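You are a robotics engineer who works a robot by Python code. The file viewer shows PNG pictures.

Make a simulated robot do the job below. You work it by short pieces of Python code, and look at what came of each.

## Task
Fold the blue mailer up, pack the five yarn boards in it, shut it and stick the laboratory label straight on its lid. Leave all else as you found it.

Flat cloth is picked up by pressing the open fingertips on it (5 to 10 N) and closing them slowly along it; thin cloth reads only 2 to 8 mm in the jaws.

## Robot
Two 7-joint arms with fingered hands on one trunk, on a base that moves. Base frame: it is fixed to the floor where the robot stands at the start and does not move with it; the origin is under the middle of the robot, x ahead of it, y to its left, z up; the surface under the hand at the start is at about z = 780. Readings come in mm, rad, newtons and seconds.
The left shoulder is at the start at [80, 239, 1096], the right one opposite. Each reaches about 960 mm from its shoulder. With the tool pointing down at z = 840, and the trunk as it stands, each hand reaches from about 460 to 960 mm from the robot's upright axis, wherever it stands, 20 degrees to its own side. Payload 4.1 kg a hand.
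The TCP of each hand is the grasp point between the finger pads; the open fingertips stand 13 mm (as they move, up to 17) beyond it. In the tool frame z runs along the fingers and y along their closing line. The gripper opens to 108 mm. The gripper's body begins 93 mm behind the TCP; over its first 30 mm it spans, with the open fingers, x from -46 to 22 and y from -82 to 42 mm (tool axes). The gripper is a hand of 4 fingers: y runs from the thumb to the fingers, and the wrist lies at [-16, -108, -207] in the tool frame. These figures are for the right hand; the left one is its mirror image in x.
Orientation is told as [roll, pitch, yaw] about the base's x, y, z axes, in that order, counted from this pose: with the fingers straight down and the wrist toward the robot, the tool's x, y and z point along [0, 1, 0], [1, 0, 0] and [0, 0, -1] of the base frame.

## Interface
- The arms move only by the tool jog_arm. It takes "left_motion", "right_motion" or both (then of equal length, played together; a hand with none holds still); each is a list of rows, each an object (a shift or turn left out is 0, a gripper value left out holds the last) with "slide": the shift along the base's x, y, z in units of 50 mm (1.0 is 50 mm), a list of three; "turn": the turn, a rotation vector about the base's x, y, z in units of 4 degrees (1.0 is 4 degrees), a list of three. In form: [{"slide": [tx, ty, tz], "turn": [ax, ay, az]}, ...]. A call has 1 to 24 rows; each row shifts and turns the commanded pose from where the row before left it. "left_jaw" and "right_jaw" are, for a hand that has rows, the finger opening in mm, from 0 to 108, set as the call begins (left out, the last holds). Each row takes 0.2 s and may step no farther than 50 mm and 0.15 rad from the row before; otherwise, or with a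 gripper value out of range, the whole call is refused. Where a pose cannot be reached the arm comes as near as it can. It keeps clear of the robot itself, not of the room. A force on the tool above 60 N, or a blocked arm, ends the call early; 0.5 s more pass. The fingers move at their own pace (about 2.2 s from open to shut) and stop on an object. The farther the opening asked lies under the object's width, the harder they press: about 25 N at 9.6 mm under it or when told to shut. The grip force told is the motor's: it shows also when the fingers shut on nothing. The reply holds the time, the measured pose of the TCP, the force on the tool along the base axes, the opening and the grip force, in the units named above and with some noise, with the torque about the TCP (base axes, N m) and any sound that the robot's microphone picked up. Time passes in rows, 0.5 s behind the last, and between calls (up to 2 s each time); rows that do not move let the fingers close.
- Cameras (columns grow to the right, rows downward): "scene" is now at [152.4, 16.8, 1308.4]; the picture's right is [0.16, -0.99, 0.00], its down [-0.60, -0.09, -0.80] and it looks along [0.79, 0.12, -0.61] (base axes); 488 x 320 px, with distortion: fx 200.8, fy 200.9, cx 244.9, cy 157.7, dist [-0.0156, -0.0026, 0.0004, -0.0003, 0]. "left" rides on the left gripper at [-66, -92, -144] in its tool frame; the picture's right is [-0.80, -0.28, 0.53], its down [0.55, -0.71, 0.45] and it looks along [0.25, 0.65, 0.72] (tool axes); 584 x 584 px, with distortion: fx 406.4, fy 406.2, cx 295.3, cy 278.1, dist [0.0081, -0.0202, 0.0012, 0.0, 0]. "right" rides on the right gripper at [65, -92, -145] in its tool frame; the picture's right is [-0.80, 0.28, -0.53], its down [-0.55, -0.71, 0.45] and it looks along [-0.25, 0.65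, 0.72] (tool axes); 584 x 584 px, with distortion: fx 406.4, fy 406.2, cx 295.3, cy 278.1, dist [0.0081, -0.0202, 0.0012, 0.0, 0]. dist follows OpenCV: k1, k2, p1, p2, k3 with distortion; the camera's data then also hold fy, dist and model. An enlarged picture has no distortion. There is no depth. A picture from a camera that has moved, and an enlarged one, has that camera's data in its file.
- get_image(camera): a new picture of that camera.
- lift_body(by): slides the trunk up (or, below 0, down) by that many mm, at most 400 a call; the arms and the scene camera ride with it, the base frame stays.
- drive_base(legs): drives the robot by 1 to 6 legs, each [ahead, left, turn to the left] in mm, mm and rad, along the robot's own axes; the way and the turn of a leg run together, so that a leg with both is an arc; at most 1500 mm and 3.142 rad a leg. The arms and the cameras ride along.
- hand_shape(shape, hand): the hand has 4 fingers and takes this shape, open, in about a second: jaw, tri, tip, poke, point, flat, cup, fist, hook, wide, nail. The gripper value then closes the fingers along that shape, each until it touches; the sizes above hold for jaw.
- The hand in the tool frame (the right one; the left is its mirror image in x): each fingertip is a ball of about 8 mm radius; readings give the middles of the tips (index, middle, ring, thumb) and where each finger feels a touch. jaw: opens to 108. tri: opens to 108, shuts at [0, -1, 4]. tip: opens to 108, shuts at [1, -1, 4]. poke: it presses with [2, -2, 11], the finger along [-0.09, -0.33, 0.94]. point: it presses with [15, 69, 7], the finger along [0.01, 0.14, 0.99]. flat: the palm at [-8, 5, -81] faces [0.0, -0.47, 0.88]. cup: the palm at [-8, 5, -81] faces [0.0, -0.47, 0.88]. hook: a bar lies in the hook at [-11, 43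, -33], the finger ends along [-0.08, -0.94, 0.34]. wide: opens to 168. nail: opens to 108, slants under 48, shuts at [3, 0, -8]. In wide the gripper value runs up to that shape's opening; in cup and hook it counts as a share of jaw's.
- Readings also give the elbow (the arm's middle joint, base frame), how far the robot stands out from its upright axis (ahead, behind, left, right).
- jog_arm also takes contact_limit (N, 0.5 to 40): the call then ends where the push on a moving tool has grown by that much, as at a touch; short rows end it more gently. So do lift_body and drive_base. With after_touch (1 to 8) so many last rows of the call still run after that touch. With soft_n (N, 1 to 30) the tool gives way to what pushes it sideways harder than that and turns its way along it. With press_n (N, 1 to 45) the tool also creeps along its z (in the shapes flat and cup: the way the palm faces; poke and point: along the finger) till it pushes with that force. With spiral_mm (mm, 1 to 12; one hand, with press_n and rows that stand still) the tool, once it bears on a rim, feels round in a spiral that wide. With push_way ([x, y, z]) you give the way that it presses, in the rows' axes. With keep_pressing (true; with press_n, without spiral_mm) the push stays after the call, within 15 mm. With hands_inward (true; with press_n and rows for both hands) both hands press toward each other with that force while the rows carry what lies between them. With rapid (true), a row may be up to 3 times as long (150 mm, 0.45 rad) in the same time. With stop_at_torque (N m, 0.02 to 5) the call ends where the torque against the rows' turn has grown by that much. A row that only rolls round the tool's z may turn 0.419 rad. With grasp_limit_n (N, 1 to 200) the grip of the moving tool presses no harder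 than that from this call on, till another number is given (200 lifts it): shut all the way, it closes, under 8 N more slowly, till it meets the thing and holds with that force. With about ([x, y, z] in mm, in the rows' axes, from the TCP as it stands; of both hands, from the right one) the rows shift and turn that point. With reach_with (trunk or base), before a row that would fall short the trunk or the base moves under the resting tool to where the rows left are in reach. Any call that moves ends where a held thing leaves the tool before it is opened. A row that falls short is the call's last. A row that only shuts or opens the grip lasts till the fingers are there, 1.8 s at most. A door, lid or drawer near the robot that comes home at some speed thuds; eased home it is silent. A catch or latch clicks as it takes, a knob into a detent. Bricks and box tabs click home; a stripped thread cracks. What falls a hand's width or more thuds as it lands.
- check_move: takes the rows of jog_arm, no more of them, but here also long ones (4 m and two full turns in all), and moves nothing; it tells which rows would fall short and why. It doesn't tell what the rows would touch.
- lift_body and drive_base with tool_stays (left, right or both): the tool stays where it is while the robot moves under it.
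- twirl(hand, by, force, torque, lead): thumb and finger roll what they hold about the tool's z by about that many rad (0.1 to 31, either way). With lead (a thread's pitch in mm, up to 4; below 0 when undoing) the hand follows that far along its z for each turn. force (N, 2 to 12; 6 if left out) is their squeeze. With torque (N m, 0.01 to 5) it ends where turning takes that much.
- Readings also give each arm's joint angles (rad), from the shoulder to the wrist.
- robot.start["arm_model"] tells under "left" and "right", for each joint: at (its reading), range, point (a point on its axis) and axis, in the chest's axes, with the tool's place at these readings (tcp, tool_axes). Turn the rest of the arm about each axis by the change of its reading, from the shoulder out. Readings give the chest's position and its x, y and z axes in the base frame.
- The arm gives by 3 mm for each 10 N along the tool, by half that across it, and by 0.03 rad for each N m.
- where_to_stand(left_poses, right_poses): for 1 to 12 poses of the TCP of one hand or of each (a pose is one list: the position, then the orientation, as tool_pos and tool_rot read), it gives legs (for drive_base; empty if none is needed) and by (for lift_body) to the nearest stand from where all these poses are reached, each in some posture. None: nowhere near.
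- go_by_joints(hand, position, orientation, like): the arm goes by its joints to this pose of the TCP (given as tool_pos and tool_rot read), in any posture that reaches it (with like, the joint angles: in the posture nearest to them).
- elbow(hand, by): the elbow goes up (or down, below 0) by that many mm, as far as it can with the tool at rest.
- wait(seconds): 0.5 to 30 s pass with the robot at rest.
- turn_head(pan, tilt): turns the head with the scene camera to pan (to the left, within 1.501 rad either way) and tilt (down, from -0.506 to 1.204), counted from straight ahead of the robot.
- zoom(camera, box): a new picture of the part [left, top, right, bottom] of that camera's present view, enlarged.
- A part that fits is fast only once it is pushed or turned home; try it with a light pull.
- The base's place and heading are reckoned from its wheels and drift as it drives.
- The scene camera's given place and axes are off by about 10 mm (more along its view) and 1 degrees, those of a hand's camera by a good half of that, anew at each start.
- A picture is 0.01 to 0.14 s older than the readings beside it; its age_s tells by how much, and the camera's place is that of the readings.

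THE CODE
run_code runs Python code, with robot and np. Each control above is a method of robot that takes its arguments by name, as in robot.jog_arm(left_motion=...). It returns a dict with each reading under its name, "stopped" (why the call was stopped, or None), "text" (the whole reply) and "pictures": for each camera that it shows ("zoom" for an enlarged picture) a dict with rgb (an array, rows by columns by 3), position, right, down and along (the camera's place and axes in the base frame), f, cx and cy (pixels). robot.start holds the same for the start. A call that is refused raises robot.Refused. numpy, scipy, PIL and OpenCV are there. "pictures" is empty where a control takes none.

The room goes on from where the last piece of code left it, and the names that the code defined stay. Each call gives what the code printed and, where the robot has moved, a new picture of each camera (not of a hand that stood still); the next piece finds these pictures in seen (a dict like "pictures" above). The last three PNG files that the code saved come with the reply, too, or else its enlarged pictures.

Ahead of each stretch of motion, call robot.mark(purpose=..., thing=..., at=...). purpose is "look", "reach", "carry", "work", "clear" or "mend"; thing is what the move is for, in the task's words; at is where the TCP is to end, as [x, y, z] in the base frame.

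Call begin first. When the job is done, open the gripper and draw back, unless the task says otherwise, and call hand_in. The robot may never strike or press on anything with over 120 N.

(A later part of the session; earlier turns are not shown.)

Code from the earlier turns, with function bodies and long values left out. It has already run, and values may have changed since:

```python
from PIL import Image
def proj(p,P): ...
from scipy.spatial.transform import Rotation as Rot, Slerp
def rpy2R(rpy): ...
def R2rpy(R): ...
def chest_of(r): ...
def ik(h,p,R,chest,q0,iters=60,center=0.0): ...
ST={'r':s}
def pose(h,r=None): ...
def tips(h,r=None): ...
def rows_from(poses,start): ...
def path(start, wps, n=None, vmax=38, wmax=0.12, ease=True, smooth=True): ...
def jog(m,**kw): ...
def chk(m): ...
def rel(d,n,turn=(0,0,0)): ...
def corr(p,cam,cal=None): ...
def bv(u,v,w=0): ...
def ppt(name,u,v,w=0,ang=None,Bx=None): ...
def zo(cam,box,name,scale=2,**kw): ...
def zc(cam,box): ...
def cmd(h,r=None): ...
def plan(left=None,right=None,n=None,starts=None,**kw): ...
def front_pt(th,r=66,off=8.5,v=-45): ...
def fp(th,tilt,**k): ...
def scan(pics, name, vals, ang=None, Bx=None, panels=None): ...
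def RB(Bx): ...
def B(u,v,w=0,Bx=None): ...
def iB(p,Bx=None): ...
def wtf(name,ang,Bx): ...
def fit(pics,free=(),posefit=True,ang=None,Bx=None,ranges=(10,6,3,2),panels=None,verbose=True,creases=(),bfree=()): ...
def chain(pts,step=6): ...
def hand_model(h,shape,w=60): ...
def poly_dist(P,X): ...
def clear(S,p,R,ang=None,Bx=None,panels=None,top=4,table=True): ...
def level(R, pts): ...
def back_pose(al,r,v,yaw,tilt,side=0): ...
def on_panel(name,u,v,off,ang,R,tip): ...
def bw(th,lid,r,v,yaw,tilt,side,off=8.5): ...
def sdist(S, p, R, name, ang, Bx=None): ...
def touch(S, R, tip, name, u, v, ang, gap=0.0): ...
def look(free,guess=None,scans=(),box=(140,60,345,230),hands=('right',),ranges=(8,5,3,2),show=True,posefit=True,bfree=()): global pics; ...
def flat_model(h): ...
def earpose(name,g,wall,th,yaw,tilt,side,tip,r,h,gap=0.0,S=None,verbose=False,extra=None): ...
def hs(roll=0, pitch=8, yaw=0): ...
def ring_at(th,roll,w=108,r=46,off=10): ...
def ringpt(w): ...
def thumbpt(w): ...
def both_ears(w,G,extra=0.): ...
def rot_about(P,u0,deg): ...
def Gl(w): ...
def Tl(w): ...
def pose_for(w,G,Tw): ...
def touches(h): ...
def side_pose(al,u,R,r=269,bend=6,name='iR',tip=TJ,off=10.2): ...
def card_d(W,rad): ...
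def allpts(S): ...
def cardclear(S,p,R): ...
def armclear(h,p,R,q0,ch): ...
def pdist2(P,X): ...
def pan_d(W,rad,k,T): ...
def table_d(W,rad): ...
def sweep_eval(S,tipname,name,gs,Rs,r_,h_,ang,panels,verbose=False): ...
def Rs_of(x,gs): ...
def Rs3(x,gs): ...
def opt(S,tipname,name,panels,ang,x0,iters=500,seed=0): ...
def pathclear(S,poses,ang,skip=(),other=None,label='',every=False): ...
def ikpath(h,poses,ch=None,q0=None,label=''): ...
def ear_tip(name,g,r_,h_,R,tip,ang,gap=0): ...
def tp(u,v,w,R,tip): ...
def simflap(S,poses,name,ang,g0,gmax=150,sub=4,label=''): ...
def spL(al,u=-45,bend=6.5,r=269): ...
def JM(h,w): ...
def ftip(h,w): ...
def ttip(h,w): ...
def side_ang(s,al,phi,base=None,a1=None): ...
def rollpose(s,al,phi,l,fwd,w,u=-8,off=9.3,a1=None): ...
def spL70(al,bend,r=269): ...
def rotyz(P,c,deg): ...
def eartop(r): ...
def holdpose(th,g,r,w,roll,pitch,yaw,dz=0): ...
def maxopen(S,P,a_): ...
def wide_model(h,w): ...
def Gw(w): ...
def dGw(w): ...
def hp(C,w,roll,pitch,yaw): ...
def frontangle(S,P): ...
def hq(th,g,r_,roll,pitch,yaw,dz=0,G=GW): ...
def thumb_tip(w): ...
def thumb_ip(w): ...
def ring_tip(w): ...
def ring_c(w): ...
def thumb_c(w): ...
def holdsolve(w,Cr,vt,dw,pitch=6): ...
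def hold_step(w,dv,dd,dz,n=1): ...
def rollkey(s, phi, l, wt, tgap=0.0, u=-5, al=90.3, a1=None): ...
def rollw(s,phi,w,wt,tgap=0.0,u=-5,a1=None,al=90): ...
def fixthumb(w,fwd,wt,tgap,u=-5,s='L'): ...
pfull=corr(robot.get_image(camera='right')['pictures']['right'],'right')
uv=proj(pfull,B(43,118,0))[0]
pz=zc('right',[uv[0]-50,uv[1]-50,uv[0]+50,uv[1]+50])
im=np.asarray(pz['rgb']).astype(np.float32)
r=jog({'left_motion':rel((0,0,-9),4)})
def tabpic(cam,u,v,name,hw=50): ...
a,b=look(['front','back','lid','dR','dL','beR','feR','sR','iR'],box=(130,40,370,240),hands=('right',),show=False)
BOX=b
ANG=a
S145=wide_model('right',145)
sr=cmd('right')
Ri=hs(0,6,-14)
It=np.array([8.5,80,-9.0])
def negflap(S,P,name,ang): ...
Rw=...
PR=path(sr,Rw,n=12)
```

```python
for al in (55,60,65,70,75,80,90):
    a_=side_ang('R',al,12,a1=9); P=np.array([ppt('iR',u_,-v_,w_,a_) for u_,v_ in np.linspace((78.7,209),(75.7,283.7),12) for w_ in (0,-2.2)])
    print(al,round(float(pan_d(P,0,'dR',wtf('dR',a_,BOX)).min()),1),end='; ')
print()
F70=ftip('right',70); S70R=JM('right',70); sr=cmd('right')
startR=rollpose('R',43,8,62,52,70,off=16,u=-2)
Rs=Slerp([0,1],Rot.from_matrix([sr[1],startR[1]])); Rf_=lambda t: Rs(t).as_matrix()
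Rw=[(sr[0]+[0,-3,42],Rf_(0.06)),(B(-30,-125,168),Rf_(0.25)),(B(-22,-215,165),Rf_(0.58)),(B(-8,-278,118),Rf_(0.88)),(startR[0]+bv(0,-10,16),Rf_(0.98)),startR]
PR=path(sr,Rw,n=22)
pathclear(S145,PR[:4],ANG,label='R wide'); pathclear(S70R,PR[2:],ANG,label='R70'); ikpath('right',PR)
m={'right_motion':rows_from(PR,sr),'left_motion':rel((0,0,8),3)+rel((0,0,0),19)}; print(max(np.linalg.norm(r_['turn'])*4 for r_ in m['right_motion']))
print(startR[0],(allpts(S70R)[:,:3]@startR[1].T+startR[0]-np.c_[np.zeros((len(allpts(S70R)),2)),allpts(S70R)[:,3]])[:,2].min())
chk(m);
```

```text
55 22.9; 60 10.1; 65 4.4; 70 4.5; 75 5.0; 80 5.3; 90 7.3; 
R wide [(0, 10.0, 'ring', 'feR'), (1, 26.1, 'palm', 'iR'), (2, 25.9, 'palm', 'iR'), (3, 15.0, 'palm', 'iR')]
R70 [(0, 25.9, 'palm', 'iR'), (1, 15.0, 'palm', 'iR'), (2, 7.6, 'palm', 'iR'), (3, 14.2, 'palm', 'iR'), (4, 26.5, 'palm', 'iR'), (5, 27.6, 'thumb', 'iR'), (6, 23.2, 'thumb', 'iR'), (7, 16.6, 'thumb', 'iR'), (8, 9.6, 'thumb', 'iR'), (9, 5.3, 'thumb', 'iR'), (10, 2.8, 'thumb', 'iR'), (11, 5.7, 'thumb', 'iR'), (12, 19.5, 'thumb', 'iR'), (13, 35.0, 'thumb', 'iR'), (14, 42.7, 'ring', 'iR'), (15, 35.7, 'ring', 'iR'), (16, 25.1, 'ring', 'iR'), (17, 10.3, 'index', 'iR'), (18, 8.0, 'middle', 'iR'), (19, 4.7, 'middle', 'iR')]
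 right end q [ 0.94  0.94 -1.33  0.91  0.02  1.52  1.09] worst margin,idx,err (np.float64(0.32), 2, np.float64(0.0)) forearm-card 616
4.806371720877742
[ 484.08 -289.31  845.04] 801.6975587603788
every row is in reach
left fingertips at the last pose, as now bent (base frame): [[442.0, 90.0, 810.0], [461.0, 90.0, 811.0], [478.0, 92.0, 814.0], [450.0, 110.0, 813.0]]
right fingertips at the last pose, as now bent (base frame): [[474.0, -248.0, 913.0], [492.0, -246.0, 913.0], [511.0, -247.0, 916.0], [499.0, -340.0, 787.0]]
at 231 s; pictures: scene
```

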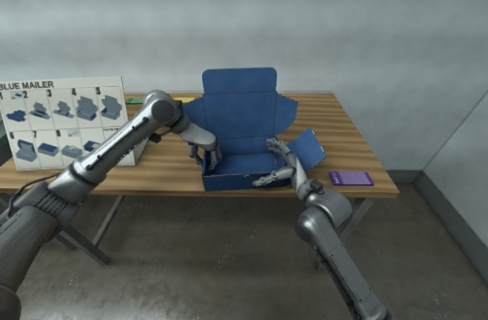

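```python
def iktrace(h,poses,center=0.0,q0=None,step=3):
    q=np.array(q0 if q0 is not None else ST['r'][h+'_joint angles']); ch=chest_of(ST['r'])
    for i,(p,R) in enumerate(poses):
        q,e,er,pts=ik(h,p,R,ch,q,center=center)
        if i%step==0 or i==len(poses)-1: print(i,q.round(2),round(e,1),pts[3].round(0))
    return q
print(np.degrees(R2rpy(sr[1])))
def rpyB(r_,p_,y_): return rpy2R(np.radians([r_,p_,y_+BOX['yaw']]))
Rw=[(sr[0]+[0,-3,45],rpyB(78,-13,-12)),(B(-28,-115,178),rpyB(55,-25,12)),(B(-22,-205,180),rpyB(26,-38,45)),(B(-8,-276,128),rpyB(6,-48,76)),(startR[0]+bv(0,-12,18),rpyB(1,-51,87)),startR]
PR=path(sr,Rw,n=23)
iktrace('right',PR)
pathclear(S145,PR[:4],ANG,label='R wide'); pathclear(S70R,PR[2:],ANG,label='R70')
m={'right_motion':rows_from(PR,sr),'left_motion':rel((0,0,8),3)+rel((0,0,0),20)}; print(max(np.linalg.norm(r_['turn'])*4 for r_ in m['right_motion']))
```

```text
[ 84.45  -8.25 -16.73]
0 [ 0.12  0.3  -0.46  2.16  0.34 -0.53  1.4 ] 0.0 [ -14. -376.  728.]
3 [ 0.31  0.59 -0.51  2.22  0.56 -0.55  1.36] 0.0 [  58. -469.  791.]
6 [ 0.52  0.93 -0.62  2.19  0.89 -0.39  1.18] 0.0 [ 102. -558.  905.]
9 [ 1.14  1.33 -1.38  2.13  1.37  0.14  0.8 ] 0.0 [ 134. -600. 1113.]
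12 [ 1.41  1.37 -1.82  1.97  0.83  0.48  1.11] 0.0 [ 137. -593. 1166.]
15 [ 1.46  1.36 -1.93  1.76  0.59  0.77  1.12] 0.0 [ 141. -589. 1172.]
18 [ 1.36  1.25 -1.95  1.44  0.5   1.16  0.97] 0.0 [ 169. -574. 1135.]
21 [ 1.22  1.02 -1.96  1.04  0.47  1.52  0.84] 0.0 [ 216. -528. 1062.]
22 [ 1.21  0.99 -1.96  1.02  0.47  1.54  0.83] 0.0 [ 220. -521. 1053.]
R wide [(0, 8.5, 'ring', 'feR'), (1, 24.6, 'palm', 'iR'), (2, 32.9, 'palm', 'iR'), (3, 36.5, 'palm', 'iR')]
R70 [(0, 32.9, 'palm', 'iR'), (1, 36.5, 'palm', 'iR'), (2, 37.1, 'palm', 'iR'), (3, 41.5, 'palm', 'iR'), (4, 51.1, 'palm', 'iR'), (5, 55.3, 'ring', 'dR'), (6, 51.4, 'ring', 'dR'), (7, 48.9, 'ring', 'dR'), (8, 48.0, 'ring', 'dR'), (9, 47.7, 'thumb', 'iR'), (10, 38.2, 'thumb', 'iR'), (11, 31.1, 'thumb', 'iR'), (12, 25.2, 'thumb', 'iR'), (13, 23.0, 'thumb', 'iR'), (14, 28.4, 'thumb', 'iR'), (15, 40.9, 'thumb', 'iR'), (16, 45.0, 'ring', 'iR'), (17, 32.1, 'middle', 'iR'), (18, 10.5, 'index', 'iR'), (19, 8.7, 'middle', 'iR'), (20, 4.7, 'middle', 'iR')]
5.095270652809535
at 231 s; pictures: none, as the robot has not moved
```

```python
robot.mark(purpose='reach',thing='right inner wall of the blue mailer',at=[float(x) for x in startR[0]])
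r=jog(m,right_jaw=70)
print(r['right_joint angles'],r['right_fingertips']); touches('left'); touches('right')
a,b=look(['front','back','lid','dR','beR','feR','sR','iR'],box=(130,40,370,240),hands=('right','left'))
```

```text
t 237.2 stopped: None
  left pos [451.1, 101.4, 818.3] rpy [  0.1   3.3 -89.8] F [-0.7, 1.9, 11.3] T [-0.05, 0.0, 0.04] w 12.1 g 25.3
  right pos [485.7, -290.1, 845.0] rpy [  0.2 -52.1  94.6] F [-0.6, -0.7, 0.0] T [-0.01, 0.01, 0.03] w 69.8 g 0.0
  > left_touch: [[-9.0, 7.6, 2.9], [9.1, 6.2, 1.8], [26.8, 4.8, -0.2], [-1.0, -1.9, 1.1]]
  > left joints allow a turn about the tool's z of: [2.793, -1.92]
  > right joints allow a turn about the tool's z of: [4.712, -0.524]
[0.7, 0.726, -0.159, 1.098, 2.314, -1.651, -1.356] [[8.3, 41.7, 4.7], [-9.5, 42.8, 4.3], [-27.5, 43.0, -0.6], [-4.8, -43.5, 2.4]]
  touches(box) left [[-13.8, 117.5, 32.7], [4.4, 117.4, 33.9], [22.1, 117.4, 35.9], [-5.1, 126.2, 35.0]]
  touches(box) right []
fit c [463.8 -22.3] yaw 4.63 {} {'front': 85.8, 'back': 85.2, 'lid': -0.7, 'dR': 10.8, 'beR': 88.9, 'feR': 82.9, 'sR': 44.1, 'iR': 1.5} inl lid:4/8 tuck:148/152 dL:17/35 dR:91/111 front:117/164 feL:12/41 sL:58/64 iL:16/38 floor:45/49 back:6/7 feR:85/91 beR:29/66 sR:67/72 iR:96/103 beL:2/6
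at 237 s; pictures: scene, right, z2.png, z3.png, z4.png
```

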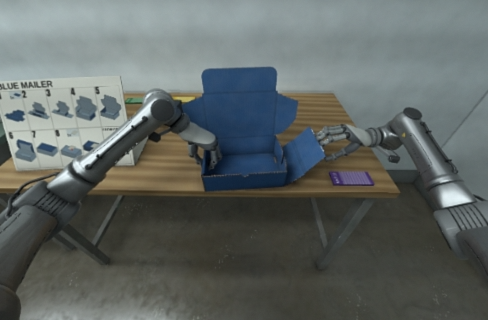

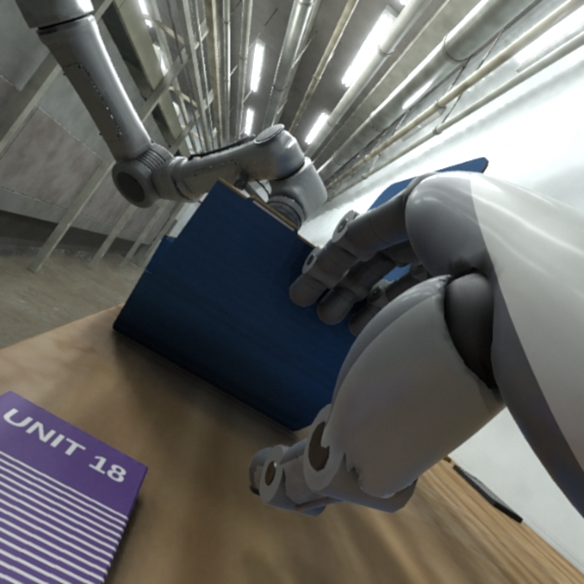

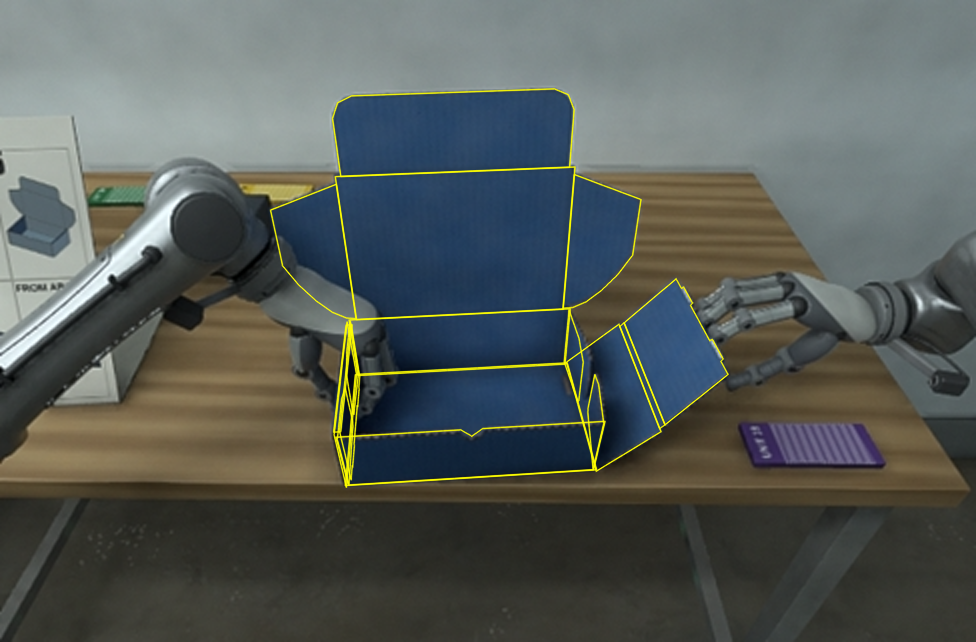

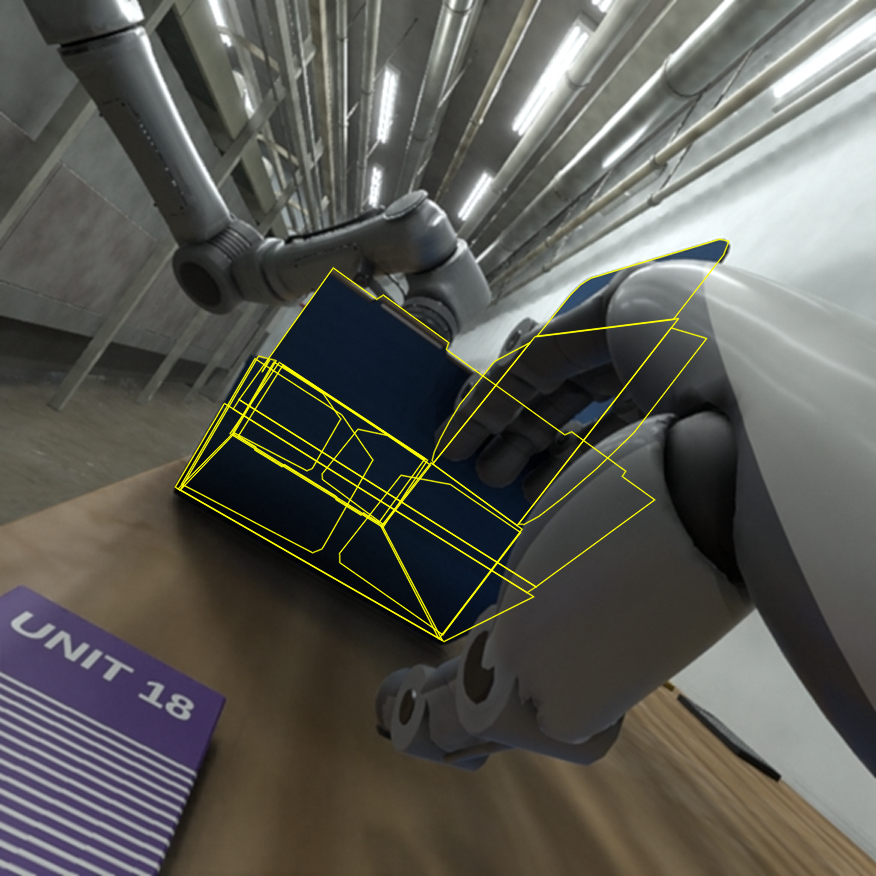

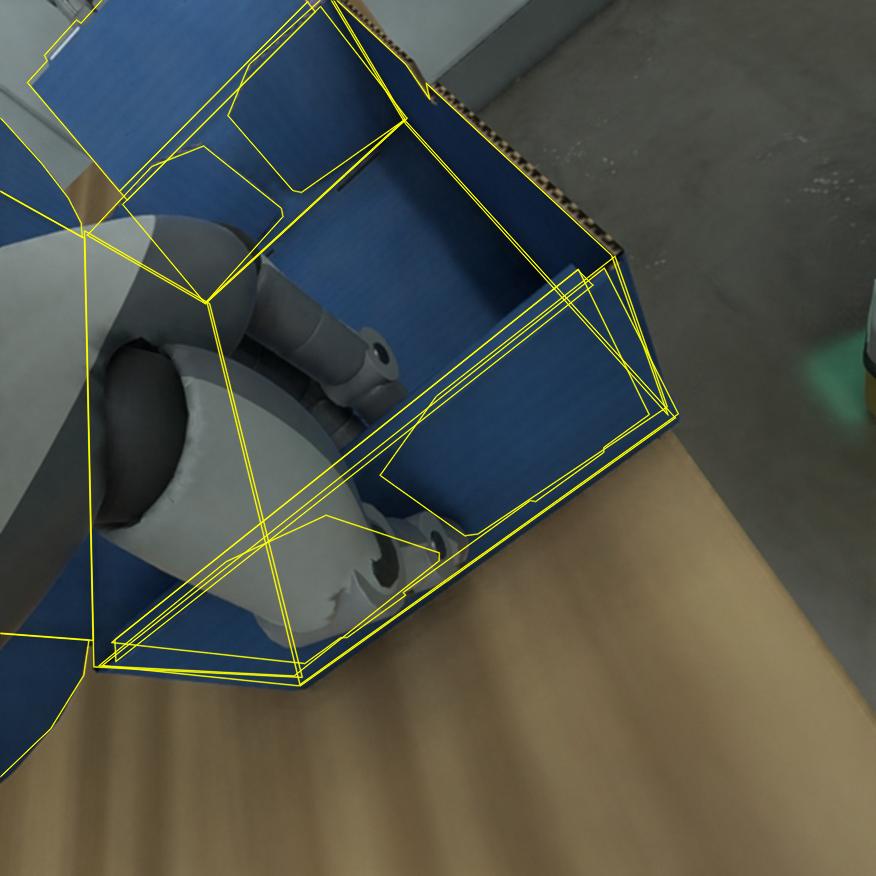

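```python
BOX=b; ANG=a
sr=cmd('right')
Rw=[rollpose('R',46,10,62,52,70,u=-3),rollpose('R',58,13,63,52,70,u=-4),rollpose('R',69,15,63,52,70,u=-5)]
PR=path(sr,Rw,n=8)
robot.mark(purpose='work',thing='right side wall of the blue mailer',at=[float(x) for x in PR[-1][0]])
r=jog({'right_motion':rows_from(PR,sr)})
touches('right')
a,b=look(['back','lid','dR','sR','iR'],guess={'sR':69,'rR':11,'iR':4},box=(130,40,370,240),hands=('right','left'),show=False)
zo('scene',[255,100,345,170],'z2.png',ang=a,Bx=b)
Image.fromarray(np.asarray(zc('scene',[270,105,330,145])['rgb']).astype(np.uint8)).resize((976,650),Image.BICUBIC).save('z3.png')
```

```text
t 239.3 stopped: None
  left pos [451.1, 101.4, 818.3] rpy [  0.1   3.3 -89.8] F [-0.4, 2.6, 12.3] T [-0.05, -0.01, 0.04] w 12.1 g 24.8
  right pos [475.4, -223.1, 890.4] rpy [  0.3 -52.   94.5] F [-0.5, -0.3, -0.6] T [0.02, 0.0, 0.03] w 69.3 g 0.1
  > left_touch: [[-9.2, 7.6, 3.0], [8.3, 6.2, 2.5], [27.4, 4.8, -0.1], [-1.3, -2.1, 1.2]]
  > right joints allow a turn about the tool's z of: [1.222, -1.92]
  touches(box) right []
fit c [464.  -22.5] yaw 4.69 {} {'back': 85.5, 'lid': -1.5, 'dR': 11.5, 'sR': 72.0, 'iR': -2.5} inl lid:4/8 tuck:116/116 dL:15/36 dR:79/96 floor:42/51 front:108/158 feL:12/43 sL:54/64 iL:16/40 back:4/7 feR:24/54 beR:58/99 sR:47/81 iR:127/135 beL:2/5
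at 239 s; pictures: scene, right, z2.png, z3.png
```

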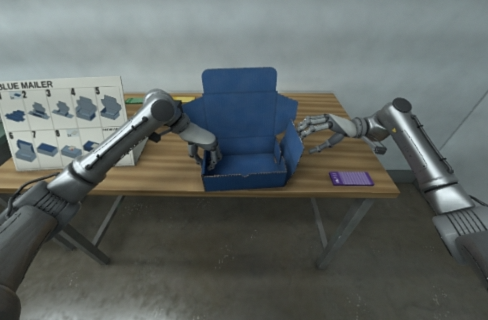

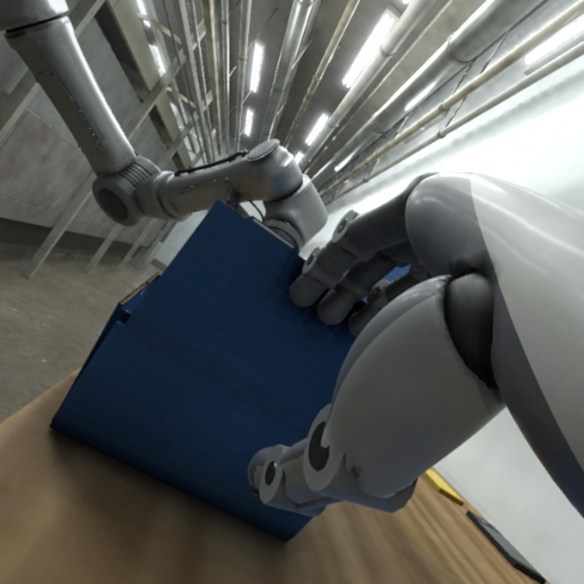

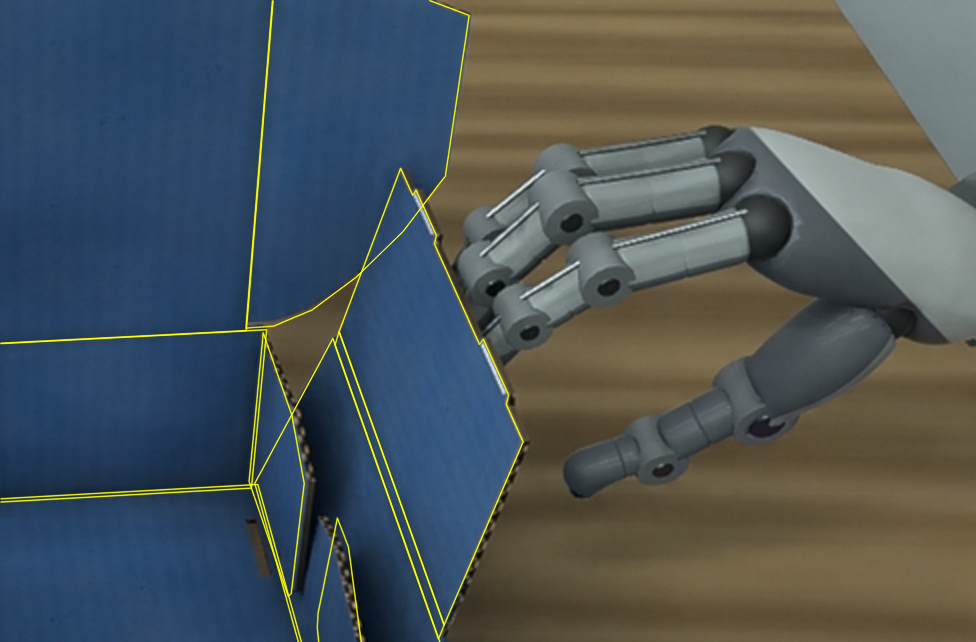

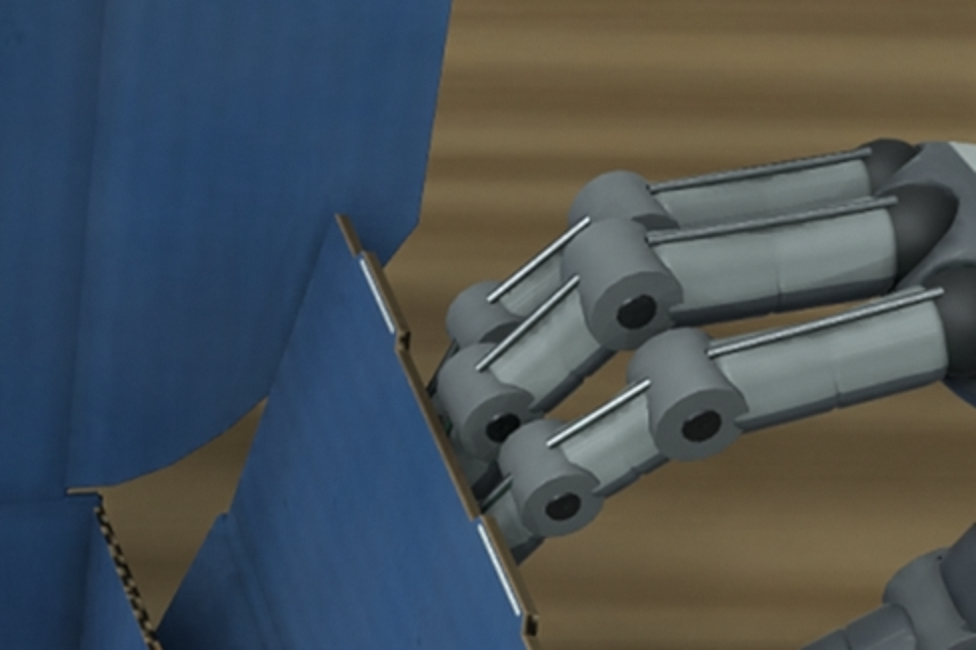

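```python
BOX=b; ANG=a; ANG.update(feR=90,beR=90)
sr=cmd('right')
Rw=[rollpose('R',82,17,63,52,70,u=-5),rollpose('R',90,23,62,52,70,u=-5,a1=15),rollpose('R',90.2,40,58,51,70,u=-5,a1=30),rollw('R',60,70,53,1.5,a1=48),rollw('R',78,70,51,1.0,a1=60),rollw('R',92,70,47,0.5,a1=66),rollw('R',104,70,42,0.5,a1=70)]
PR=path(sr,Rw,n=19)
robot.mark(purpose='work',thing='right inner wall of the blue mailer',at=[float(x) for x in PR[-1][0]])
r=jog({'right_motion':rows_from(PR,sr)})
touches('right'); print(iB(tips('right')).round(1))
a,b=look(['front','back','lid','sR','rR','iR'],guess={'sR':89.5,'rR':70,'iR':35},box=(130,40,370,240),hands=('right','left'))
```

```text
phi 60 w 70 l 53.2 fwd 48.1 F [ -5. -80. 116.]
phi 78 w 70 l 56.2 fwd 36.0 F [ -5. -67. 101.]
phi 92 w 70 l 59.7 fwd 27.7 F [ -5. -59.  86.]
phi 104 w 70 l 64.0 fwd 20.7 F [ -5. -55.  72.]
t 243.6 stopped: None
  left pos [451.1, 101.4, 818.2] rpy [  0.1   3.2 -89.8] F [-0.6, 2.4, 12.2] T [-0.07, 0.01, 0.02] w 12.1 g 24.4
  right pos [467.8, -115.7, 842.9] rpy [ -0.1 -20.9  94.6] F [0.1, -1.3, 2.2] T [0.03, -0.02, 0.04] w 71.0 g 0.1
  > left_touch: [[-9.3, 7.7, 3.3], [8.8, 6.1, 2.3], [27.5, 3.9, -0.4], [-1.5, -2.4, 0.9]]
  > right_touch: [-, [-9.3, 42.5, 13.2], -, [-5.4, -37.2, 5.0]]
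  > right joints allow a turn about the tool's z of: [3.316, -2.443]
  touches(box) right [None, [5.6, -48.9, 63.4], None, [1.6, -126.2, 42.7]]
[[ -12.5  -51.3   71.6]
 [   6.1  -52.5   70.8]
 [  23.8  -53.3   76.5]
 [   1.5 -133.8   41.8]]
fit c [464.3 -22.5] yaw 4.69 {} {'front': 85.6, 'back': 85.8, 'lid': -1.7, 'sR': 90.7, 'rR': 90.6, 'iR': 10.4} inl lid:6/10 tuck:118/118 dL:29/60 dR:67/85 front:136/185 feL:9/58 sL:58/76 iL:29/64 feR:18/23 beR:14/27 sR:38/67 iR:124/144 floor:17/30 back:1/2 beL:6/11
at 244 s; pictures: scene, right, z2.png, z3.png, z4.png
```

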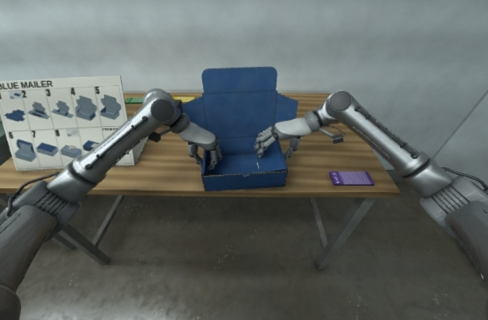

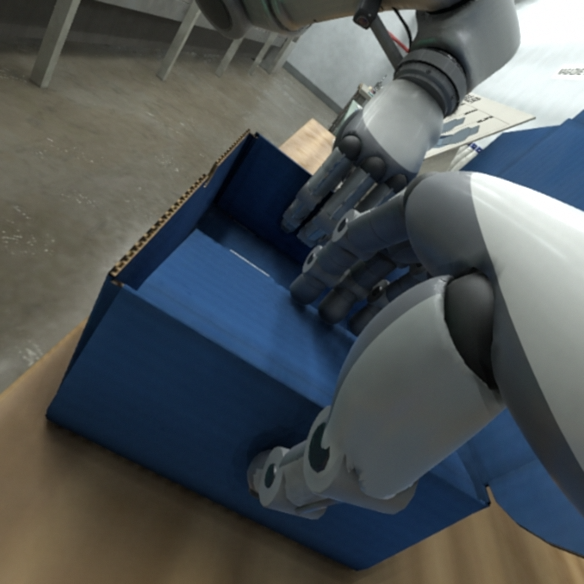

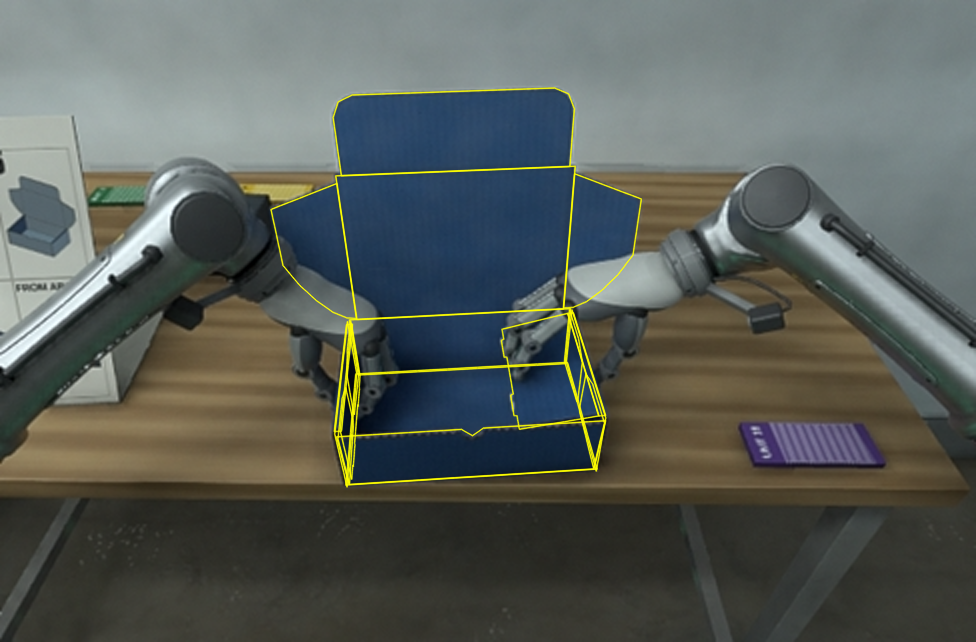

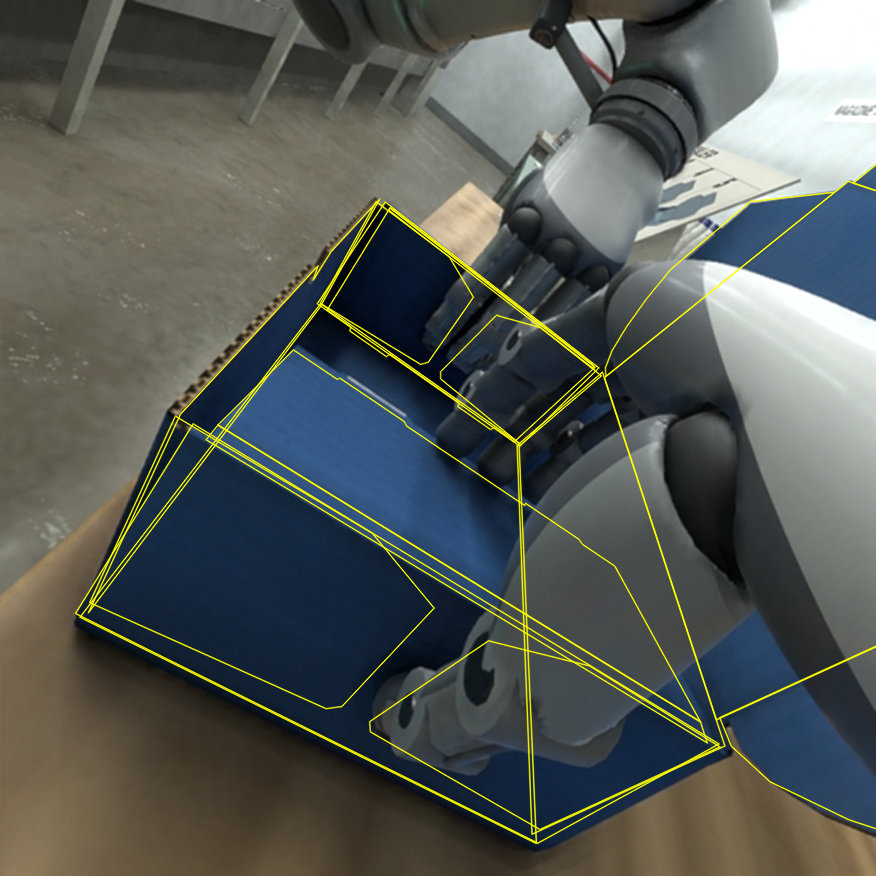

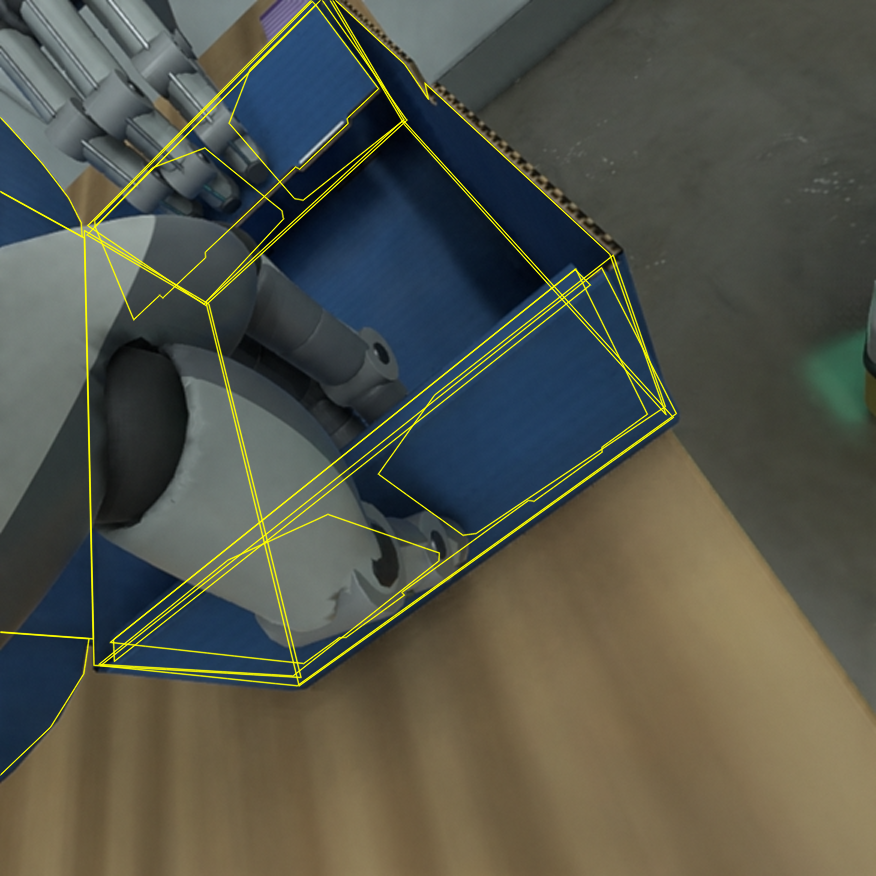

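```python
BOX=b; ANG=a
sr=pose('right')
Pa=fixthumb(52,11,42,1.0,s='R'); Pb=fixthumb(40,1,41,1.0,s='R')
PR=path(sr,[Pa],n=2,ease=False)+path(Pa,[Pb],n=3,ease=False)
robot.mark(purpose='work',thing='right inner wall of the blue mailer',at=[float(x) for x in fixthumb(4,-3,36,0,s='R')[0]])
r=jog({'right_motion':rows_from(PR,sr)+rel((0,0,0),2)},right_jaw=42,grasp_limit_n=30)
touches('right'); print(r['right_fingertips'],iB(tips('right')).round(1))
a,b=look(['front','back','lid','sR','rR','iR'],guess={'sR':89.5,'rR':88,'iR':55},box=(130,40,370,240),hands=('right','left'),show=False)
zo('scene',[190,120,320,205],'z2.png',ang=a,Bx=b)
```

```text
t 245.5 stopped: None
  left pos [451.1, 101.5, 818.2] rpy [  0.1   3.2 -89.8] F [-0.5, 2.4, 11.2] T [-0.13, 0.04, 0.06] w 12.1 g 25.1
  right pos [469.3, -129.7, 826.8] rpy [-0.3 -1.  94.7] F [-0.6, 0.6, 0.7] T [0.01, -0.01, -0.01] w 42.5 g 5.3
  > left_mean force: [-0.2, 0.82, 12.26]
  > left_touch: [[-9.3, 8.2, 3.0], [8.9, 4.9, 2.0], [27.0, 5.2, 0.2], [-1.3, -2.0, 0.6]]
  > right_mean force: [0.16, 2.41, 0.68]
  > right_touch: [[9.1, 24.6, 8.0], [-10.1, 25.1, 9.1], -, [-2.3, -18.7, 3.7]]
  > right joints allow a turn about the tool's z of: [2.094, -2.618]
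  touches(box) right [[-12.8, -82.5, 36.9], [6.4, -82.0, 35.9], None, [-1.5, -125.9, 40.5]]
[[9.8, 30.1, 3.7], [-10.3, 29.1, 3.4], [-26.6, 26.6, 0.4], [-2.2, -26.3, 2.8]] [[ -13.6  -77.1   41.3]
 [   6.5  -78.1   41.7]
 [  22.8  -80.6   44.7]
 [  -1.6 -133.5   41.2]]
fit c [464.1 -22.5] yaw 4.68 {} {'front': 86.0, 'back': 84.7, 'lid': -0.1, 'sR': 90.0, 'rR': 109.1, 'iR': 28.9} inl lid:5/8 tuck:116/116 dL:33/55 dR:41/65 front:137/188 feL:10/56 sL:60/76 iL:29/64 floor:2/11 feR:8/25 beR:1/13 sR:44/68 iR:78/89 back:3/4 beL:3/15
at 246 s; pictures: scene, right, z2.png
```

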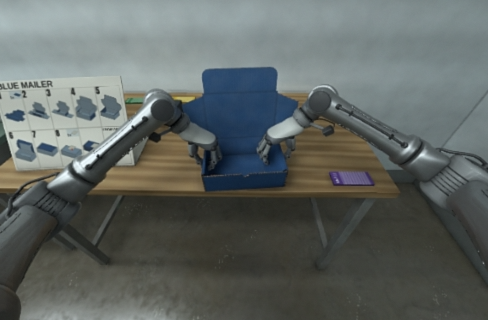

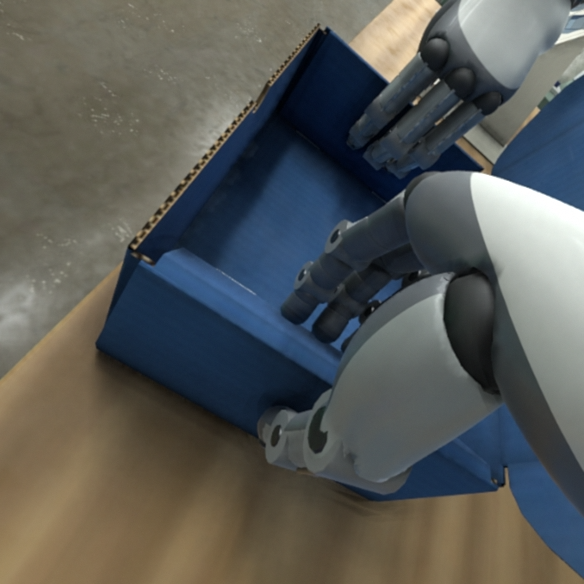

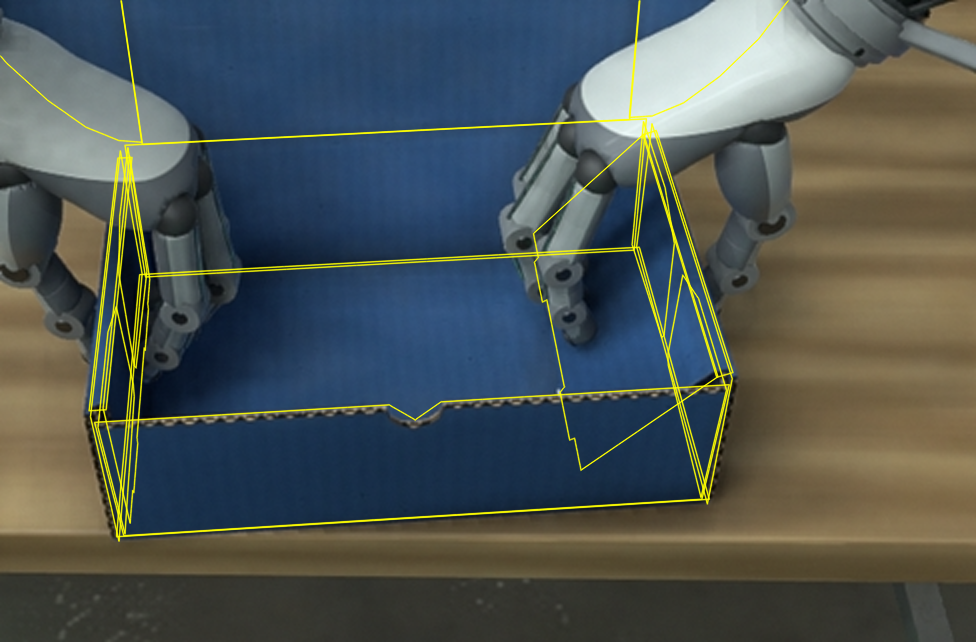

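```python
BOX=b; ANG=a
sr=pose('right')
Pa=fixthumb(3,-3,36,-1.0,s='R'); print(iB(Pa[0])-iB(sr[0]))
PR=path(sr,[Pa],n=7,ease=False)
r=jog({'right_motion':rows_from(PR,sr)+rel((0,0,0),5)},right_jaw=0,grasp_limit_n=30)
touches('right'); print(r['right_fingertips'],iB(tips('right')).round(1))
ft=r['right_fingertips']; gap=np.mean([ft[0][1],ft[1][1]])-ft[3][1]; print('gap',gap)
if r['stopped'] is None and gap<22.5:
    robot.mark(purpose='work',thing='tabs of the right inner wall of the blue mailer',at=[float(x) for x in pose('right')[0]+[0,0,-5]])
    r=jog({'right_motion':rel((0,0,-17),7)})
    touches('right')
tabpic('left',-43,-118,'t1.png'); tabpic('scene',43,-118,'t2.png',hw=30);
```

```text
[ -1.39 -16.33  -5.98]
t 248.4 stopped: None
  left pos [451.1, 101.2, 818.1] rpy [  0.1   3.  -90. ] F [0.1, 0.8, 11.7] T [-0.05, 0.03, 0.05] w 11.5 g 24.9
  right pos [466.9, -144.7, 821.7] rpy [ 0.1  3.  94.8] F [1.0, 2.7, 3.2] T [0.08, 0.02, -0.09] w 21.0 g 25.5
  > left_mean force: [0.45, -0.58, 11.64]
  > left_touch: [[-9.5, 7.5, 3.4], [8.4, 7.6, 2.0], [27.4, 5.0, -0.1], [-1.2, -2.3, 0.8]]
  > right_mean force: [0.54, 5.15, 4.23]
  > right_touch: [[10.4, 10.9, 5.1], [-9.2, 11.3, 4.0], -, [1.9, -7.0, 0.2]]
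  > right joints allow a turn about the tool's z of: [2.094, -2.618]
  touches(box) right [[-17.7, -111.4, 33.8], [1.9, -110.9, 34.8], None, [-9.1, -129.0, 39.6]]
[[9.7, 16.0, 3.4], [-9.1, 16.8, 2.5], [-27.0, 16.9, -2.4], [0.3, -11.6, 0.8]] [[ -17.  -106.2   35.2]
 [   1.8 -105.3   36. ]
 [  19.7 -104.9   40.8]
 [  -7.5 -133.6   39.2]]
gap 28.0
at 249 s; pictures: scene, right, t1.png, t2.png
```

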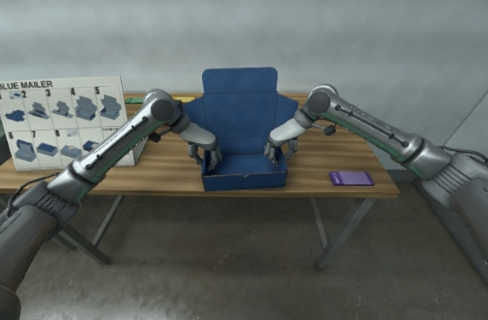

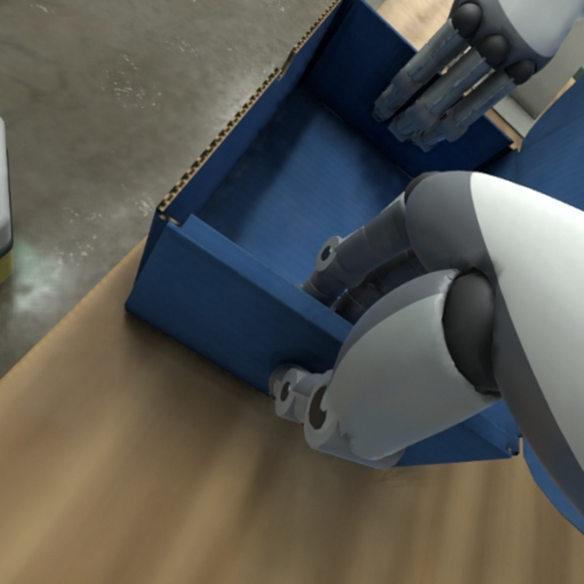

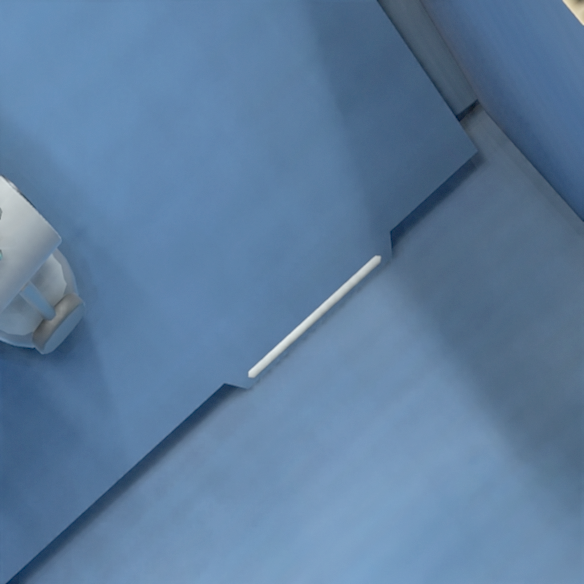

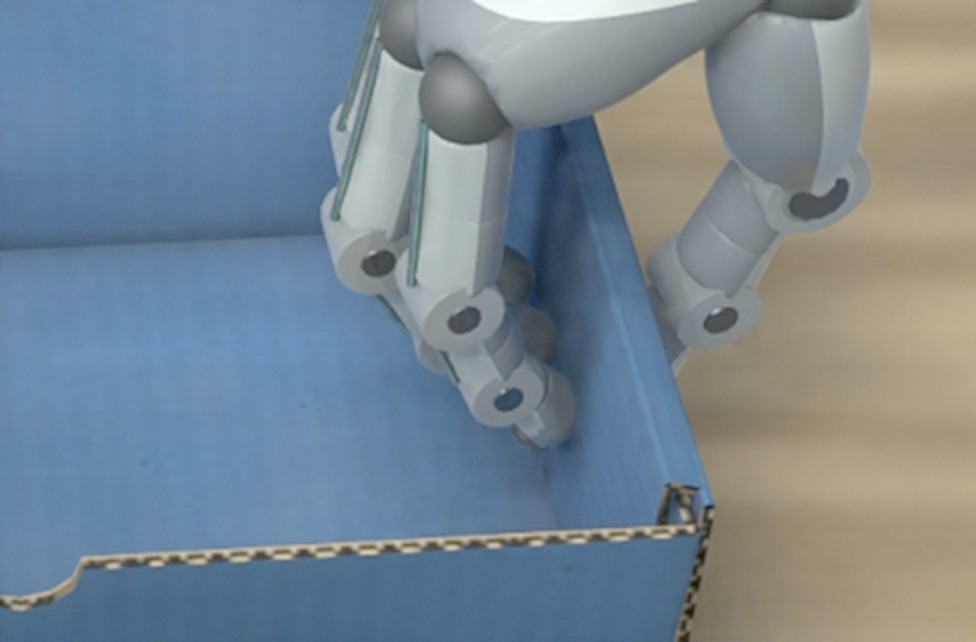

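```python
r=jog({'right_motion':rel(bv(0,0.5,3.0),3)+rel((0,0,0),4)})
touches('right'); ft=r['right_fingertips']; gap=np.mean([ft[0][1],ft[1][1]])-ft[3][1]; print('gap',gap,iB(tips('right')).round(1))
tabpic('left',-43,-118,'t1.png');
```

```text
t 250.8 stopped: None
  left pos [451.0, 101.4, 818.1] rpy [  0.    3.2 -90. ] F [-1.1, 2.1, 12.9] T [-0.07, 0.04, -0.05] w 11.4 g 25.0
  right pos [468.0, -145.1, 822.5] rpy [ 0.1  3.2 94.9] F [1.5, -1.2, -0.6] T [0.01, -0.03, -0.05] w 10.3 g 24.6
  > left_mean force: [-1.08, 1.89, 12.09]
  > left_touch: [[-9.2, 8.1, 3.8], [9.6, 7.9, 2.4], [26.8, 4.8, 0.2], [-0.8, -1.9, 1.3]]
  > right_mean force: [0.97, -1.56, 0.04]
  > right_touch: [[9.0, 4.7, 4.5], [-10.3, 5.1, 2.7], [-26.8, 4.1, 1.0], [1.7, -4.2, 1.0]]
  > right joints allow a turn about the tool's z of: [3.142, -2.618]
  touches(box) right [[-15.2, -118.1, 35.5], [4.1, -117.5, 37.2], [20.6, -118.3, 38.9], [-7.8, -126.7, 39.4]]
gap 20.25 [[ -15.  -113.    36. ]
 [   4.  -111.    36.2]
 [  20.7 -111.1   40.8]
 [  -6.4 -132.1   40.3]]
at 251 s; pictures: scene, right, t1.png
```

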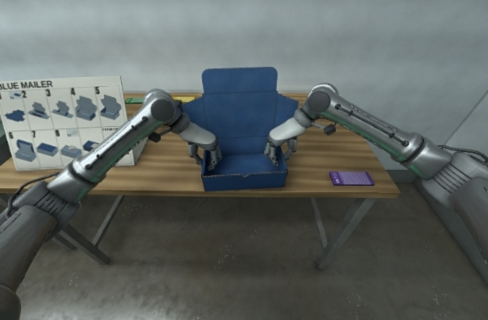

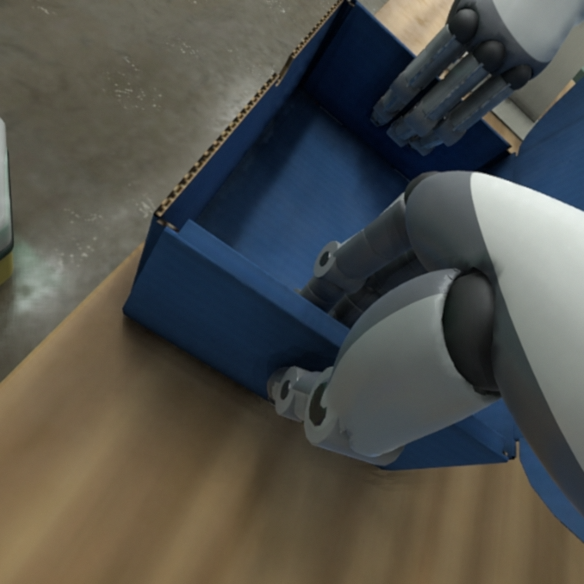

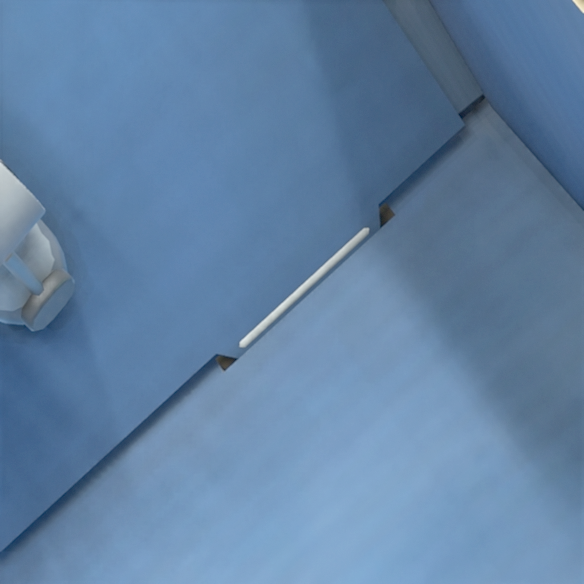

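```python
robot.mark(purpose='work',thing='tabs of the right inner wall of the blue mailer',at=[float(x) for x in pose('right')[0]+[0,0,-4]])
r=jog({'right_motion':rel((0,0,-17),7)})
touches('right')
tabpic('left',-43,-118,'t1.png');
```

```text
t 252.7 stopped: None
  left pos [450.7, 101.5, 818.2] rpy [  0.1   3.2 -90. ] F [3.2, 1.3, 11.3] T [-0.07, 0.03, -0.04] w 11.7 g 24.8
  right pos [467.8, -145.8, 818.8] rpy [-0.5  3.  95. ] F [-2.3, -2.2, 26.0] T [0.04, 0.03, 0.05] w 11.0 g 25.0
  > left_touch: [[-9.0, 8.6, 3.6], [10.3, 7.2, 1.5], [27.5, 5.4, -0.5], [-1.3, -2.0, 0.6]]
  > right_touch: [[7.6, 5.9, 4.1], [-8.9, 5.2, 1.8], [-26.9, 5.2, -0.4], [0.6, -3.8, 1.8]]
  > right joints allow a turn about the tool's z of: [2.094, -2.618]
  touches(box) right [[-14.0, -117.5, 32.0], [2.5, -118.0, 34.5], [20.5, -117.8, 36.8], [-7.0, -127.0, 34.9]]
at 253 s; pictures: scene, right, t1.png
```

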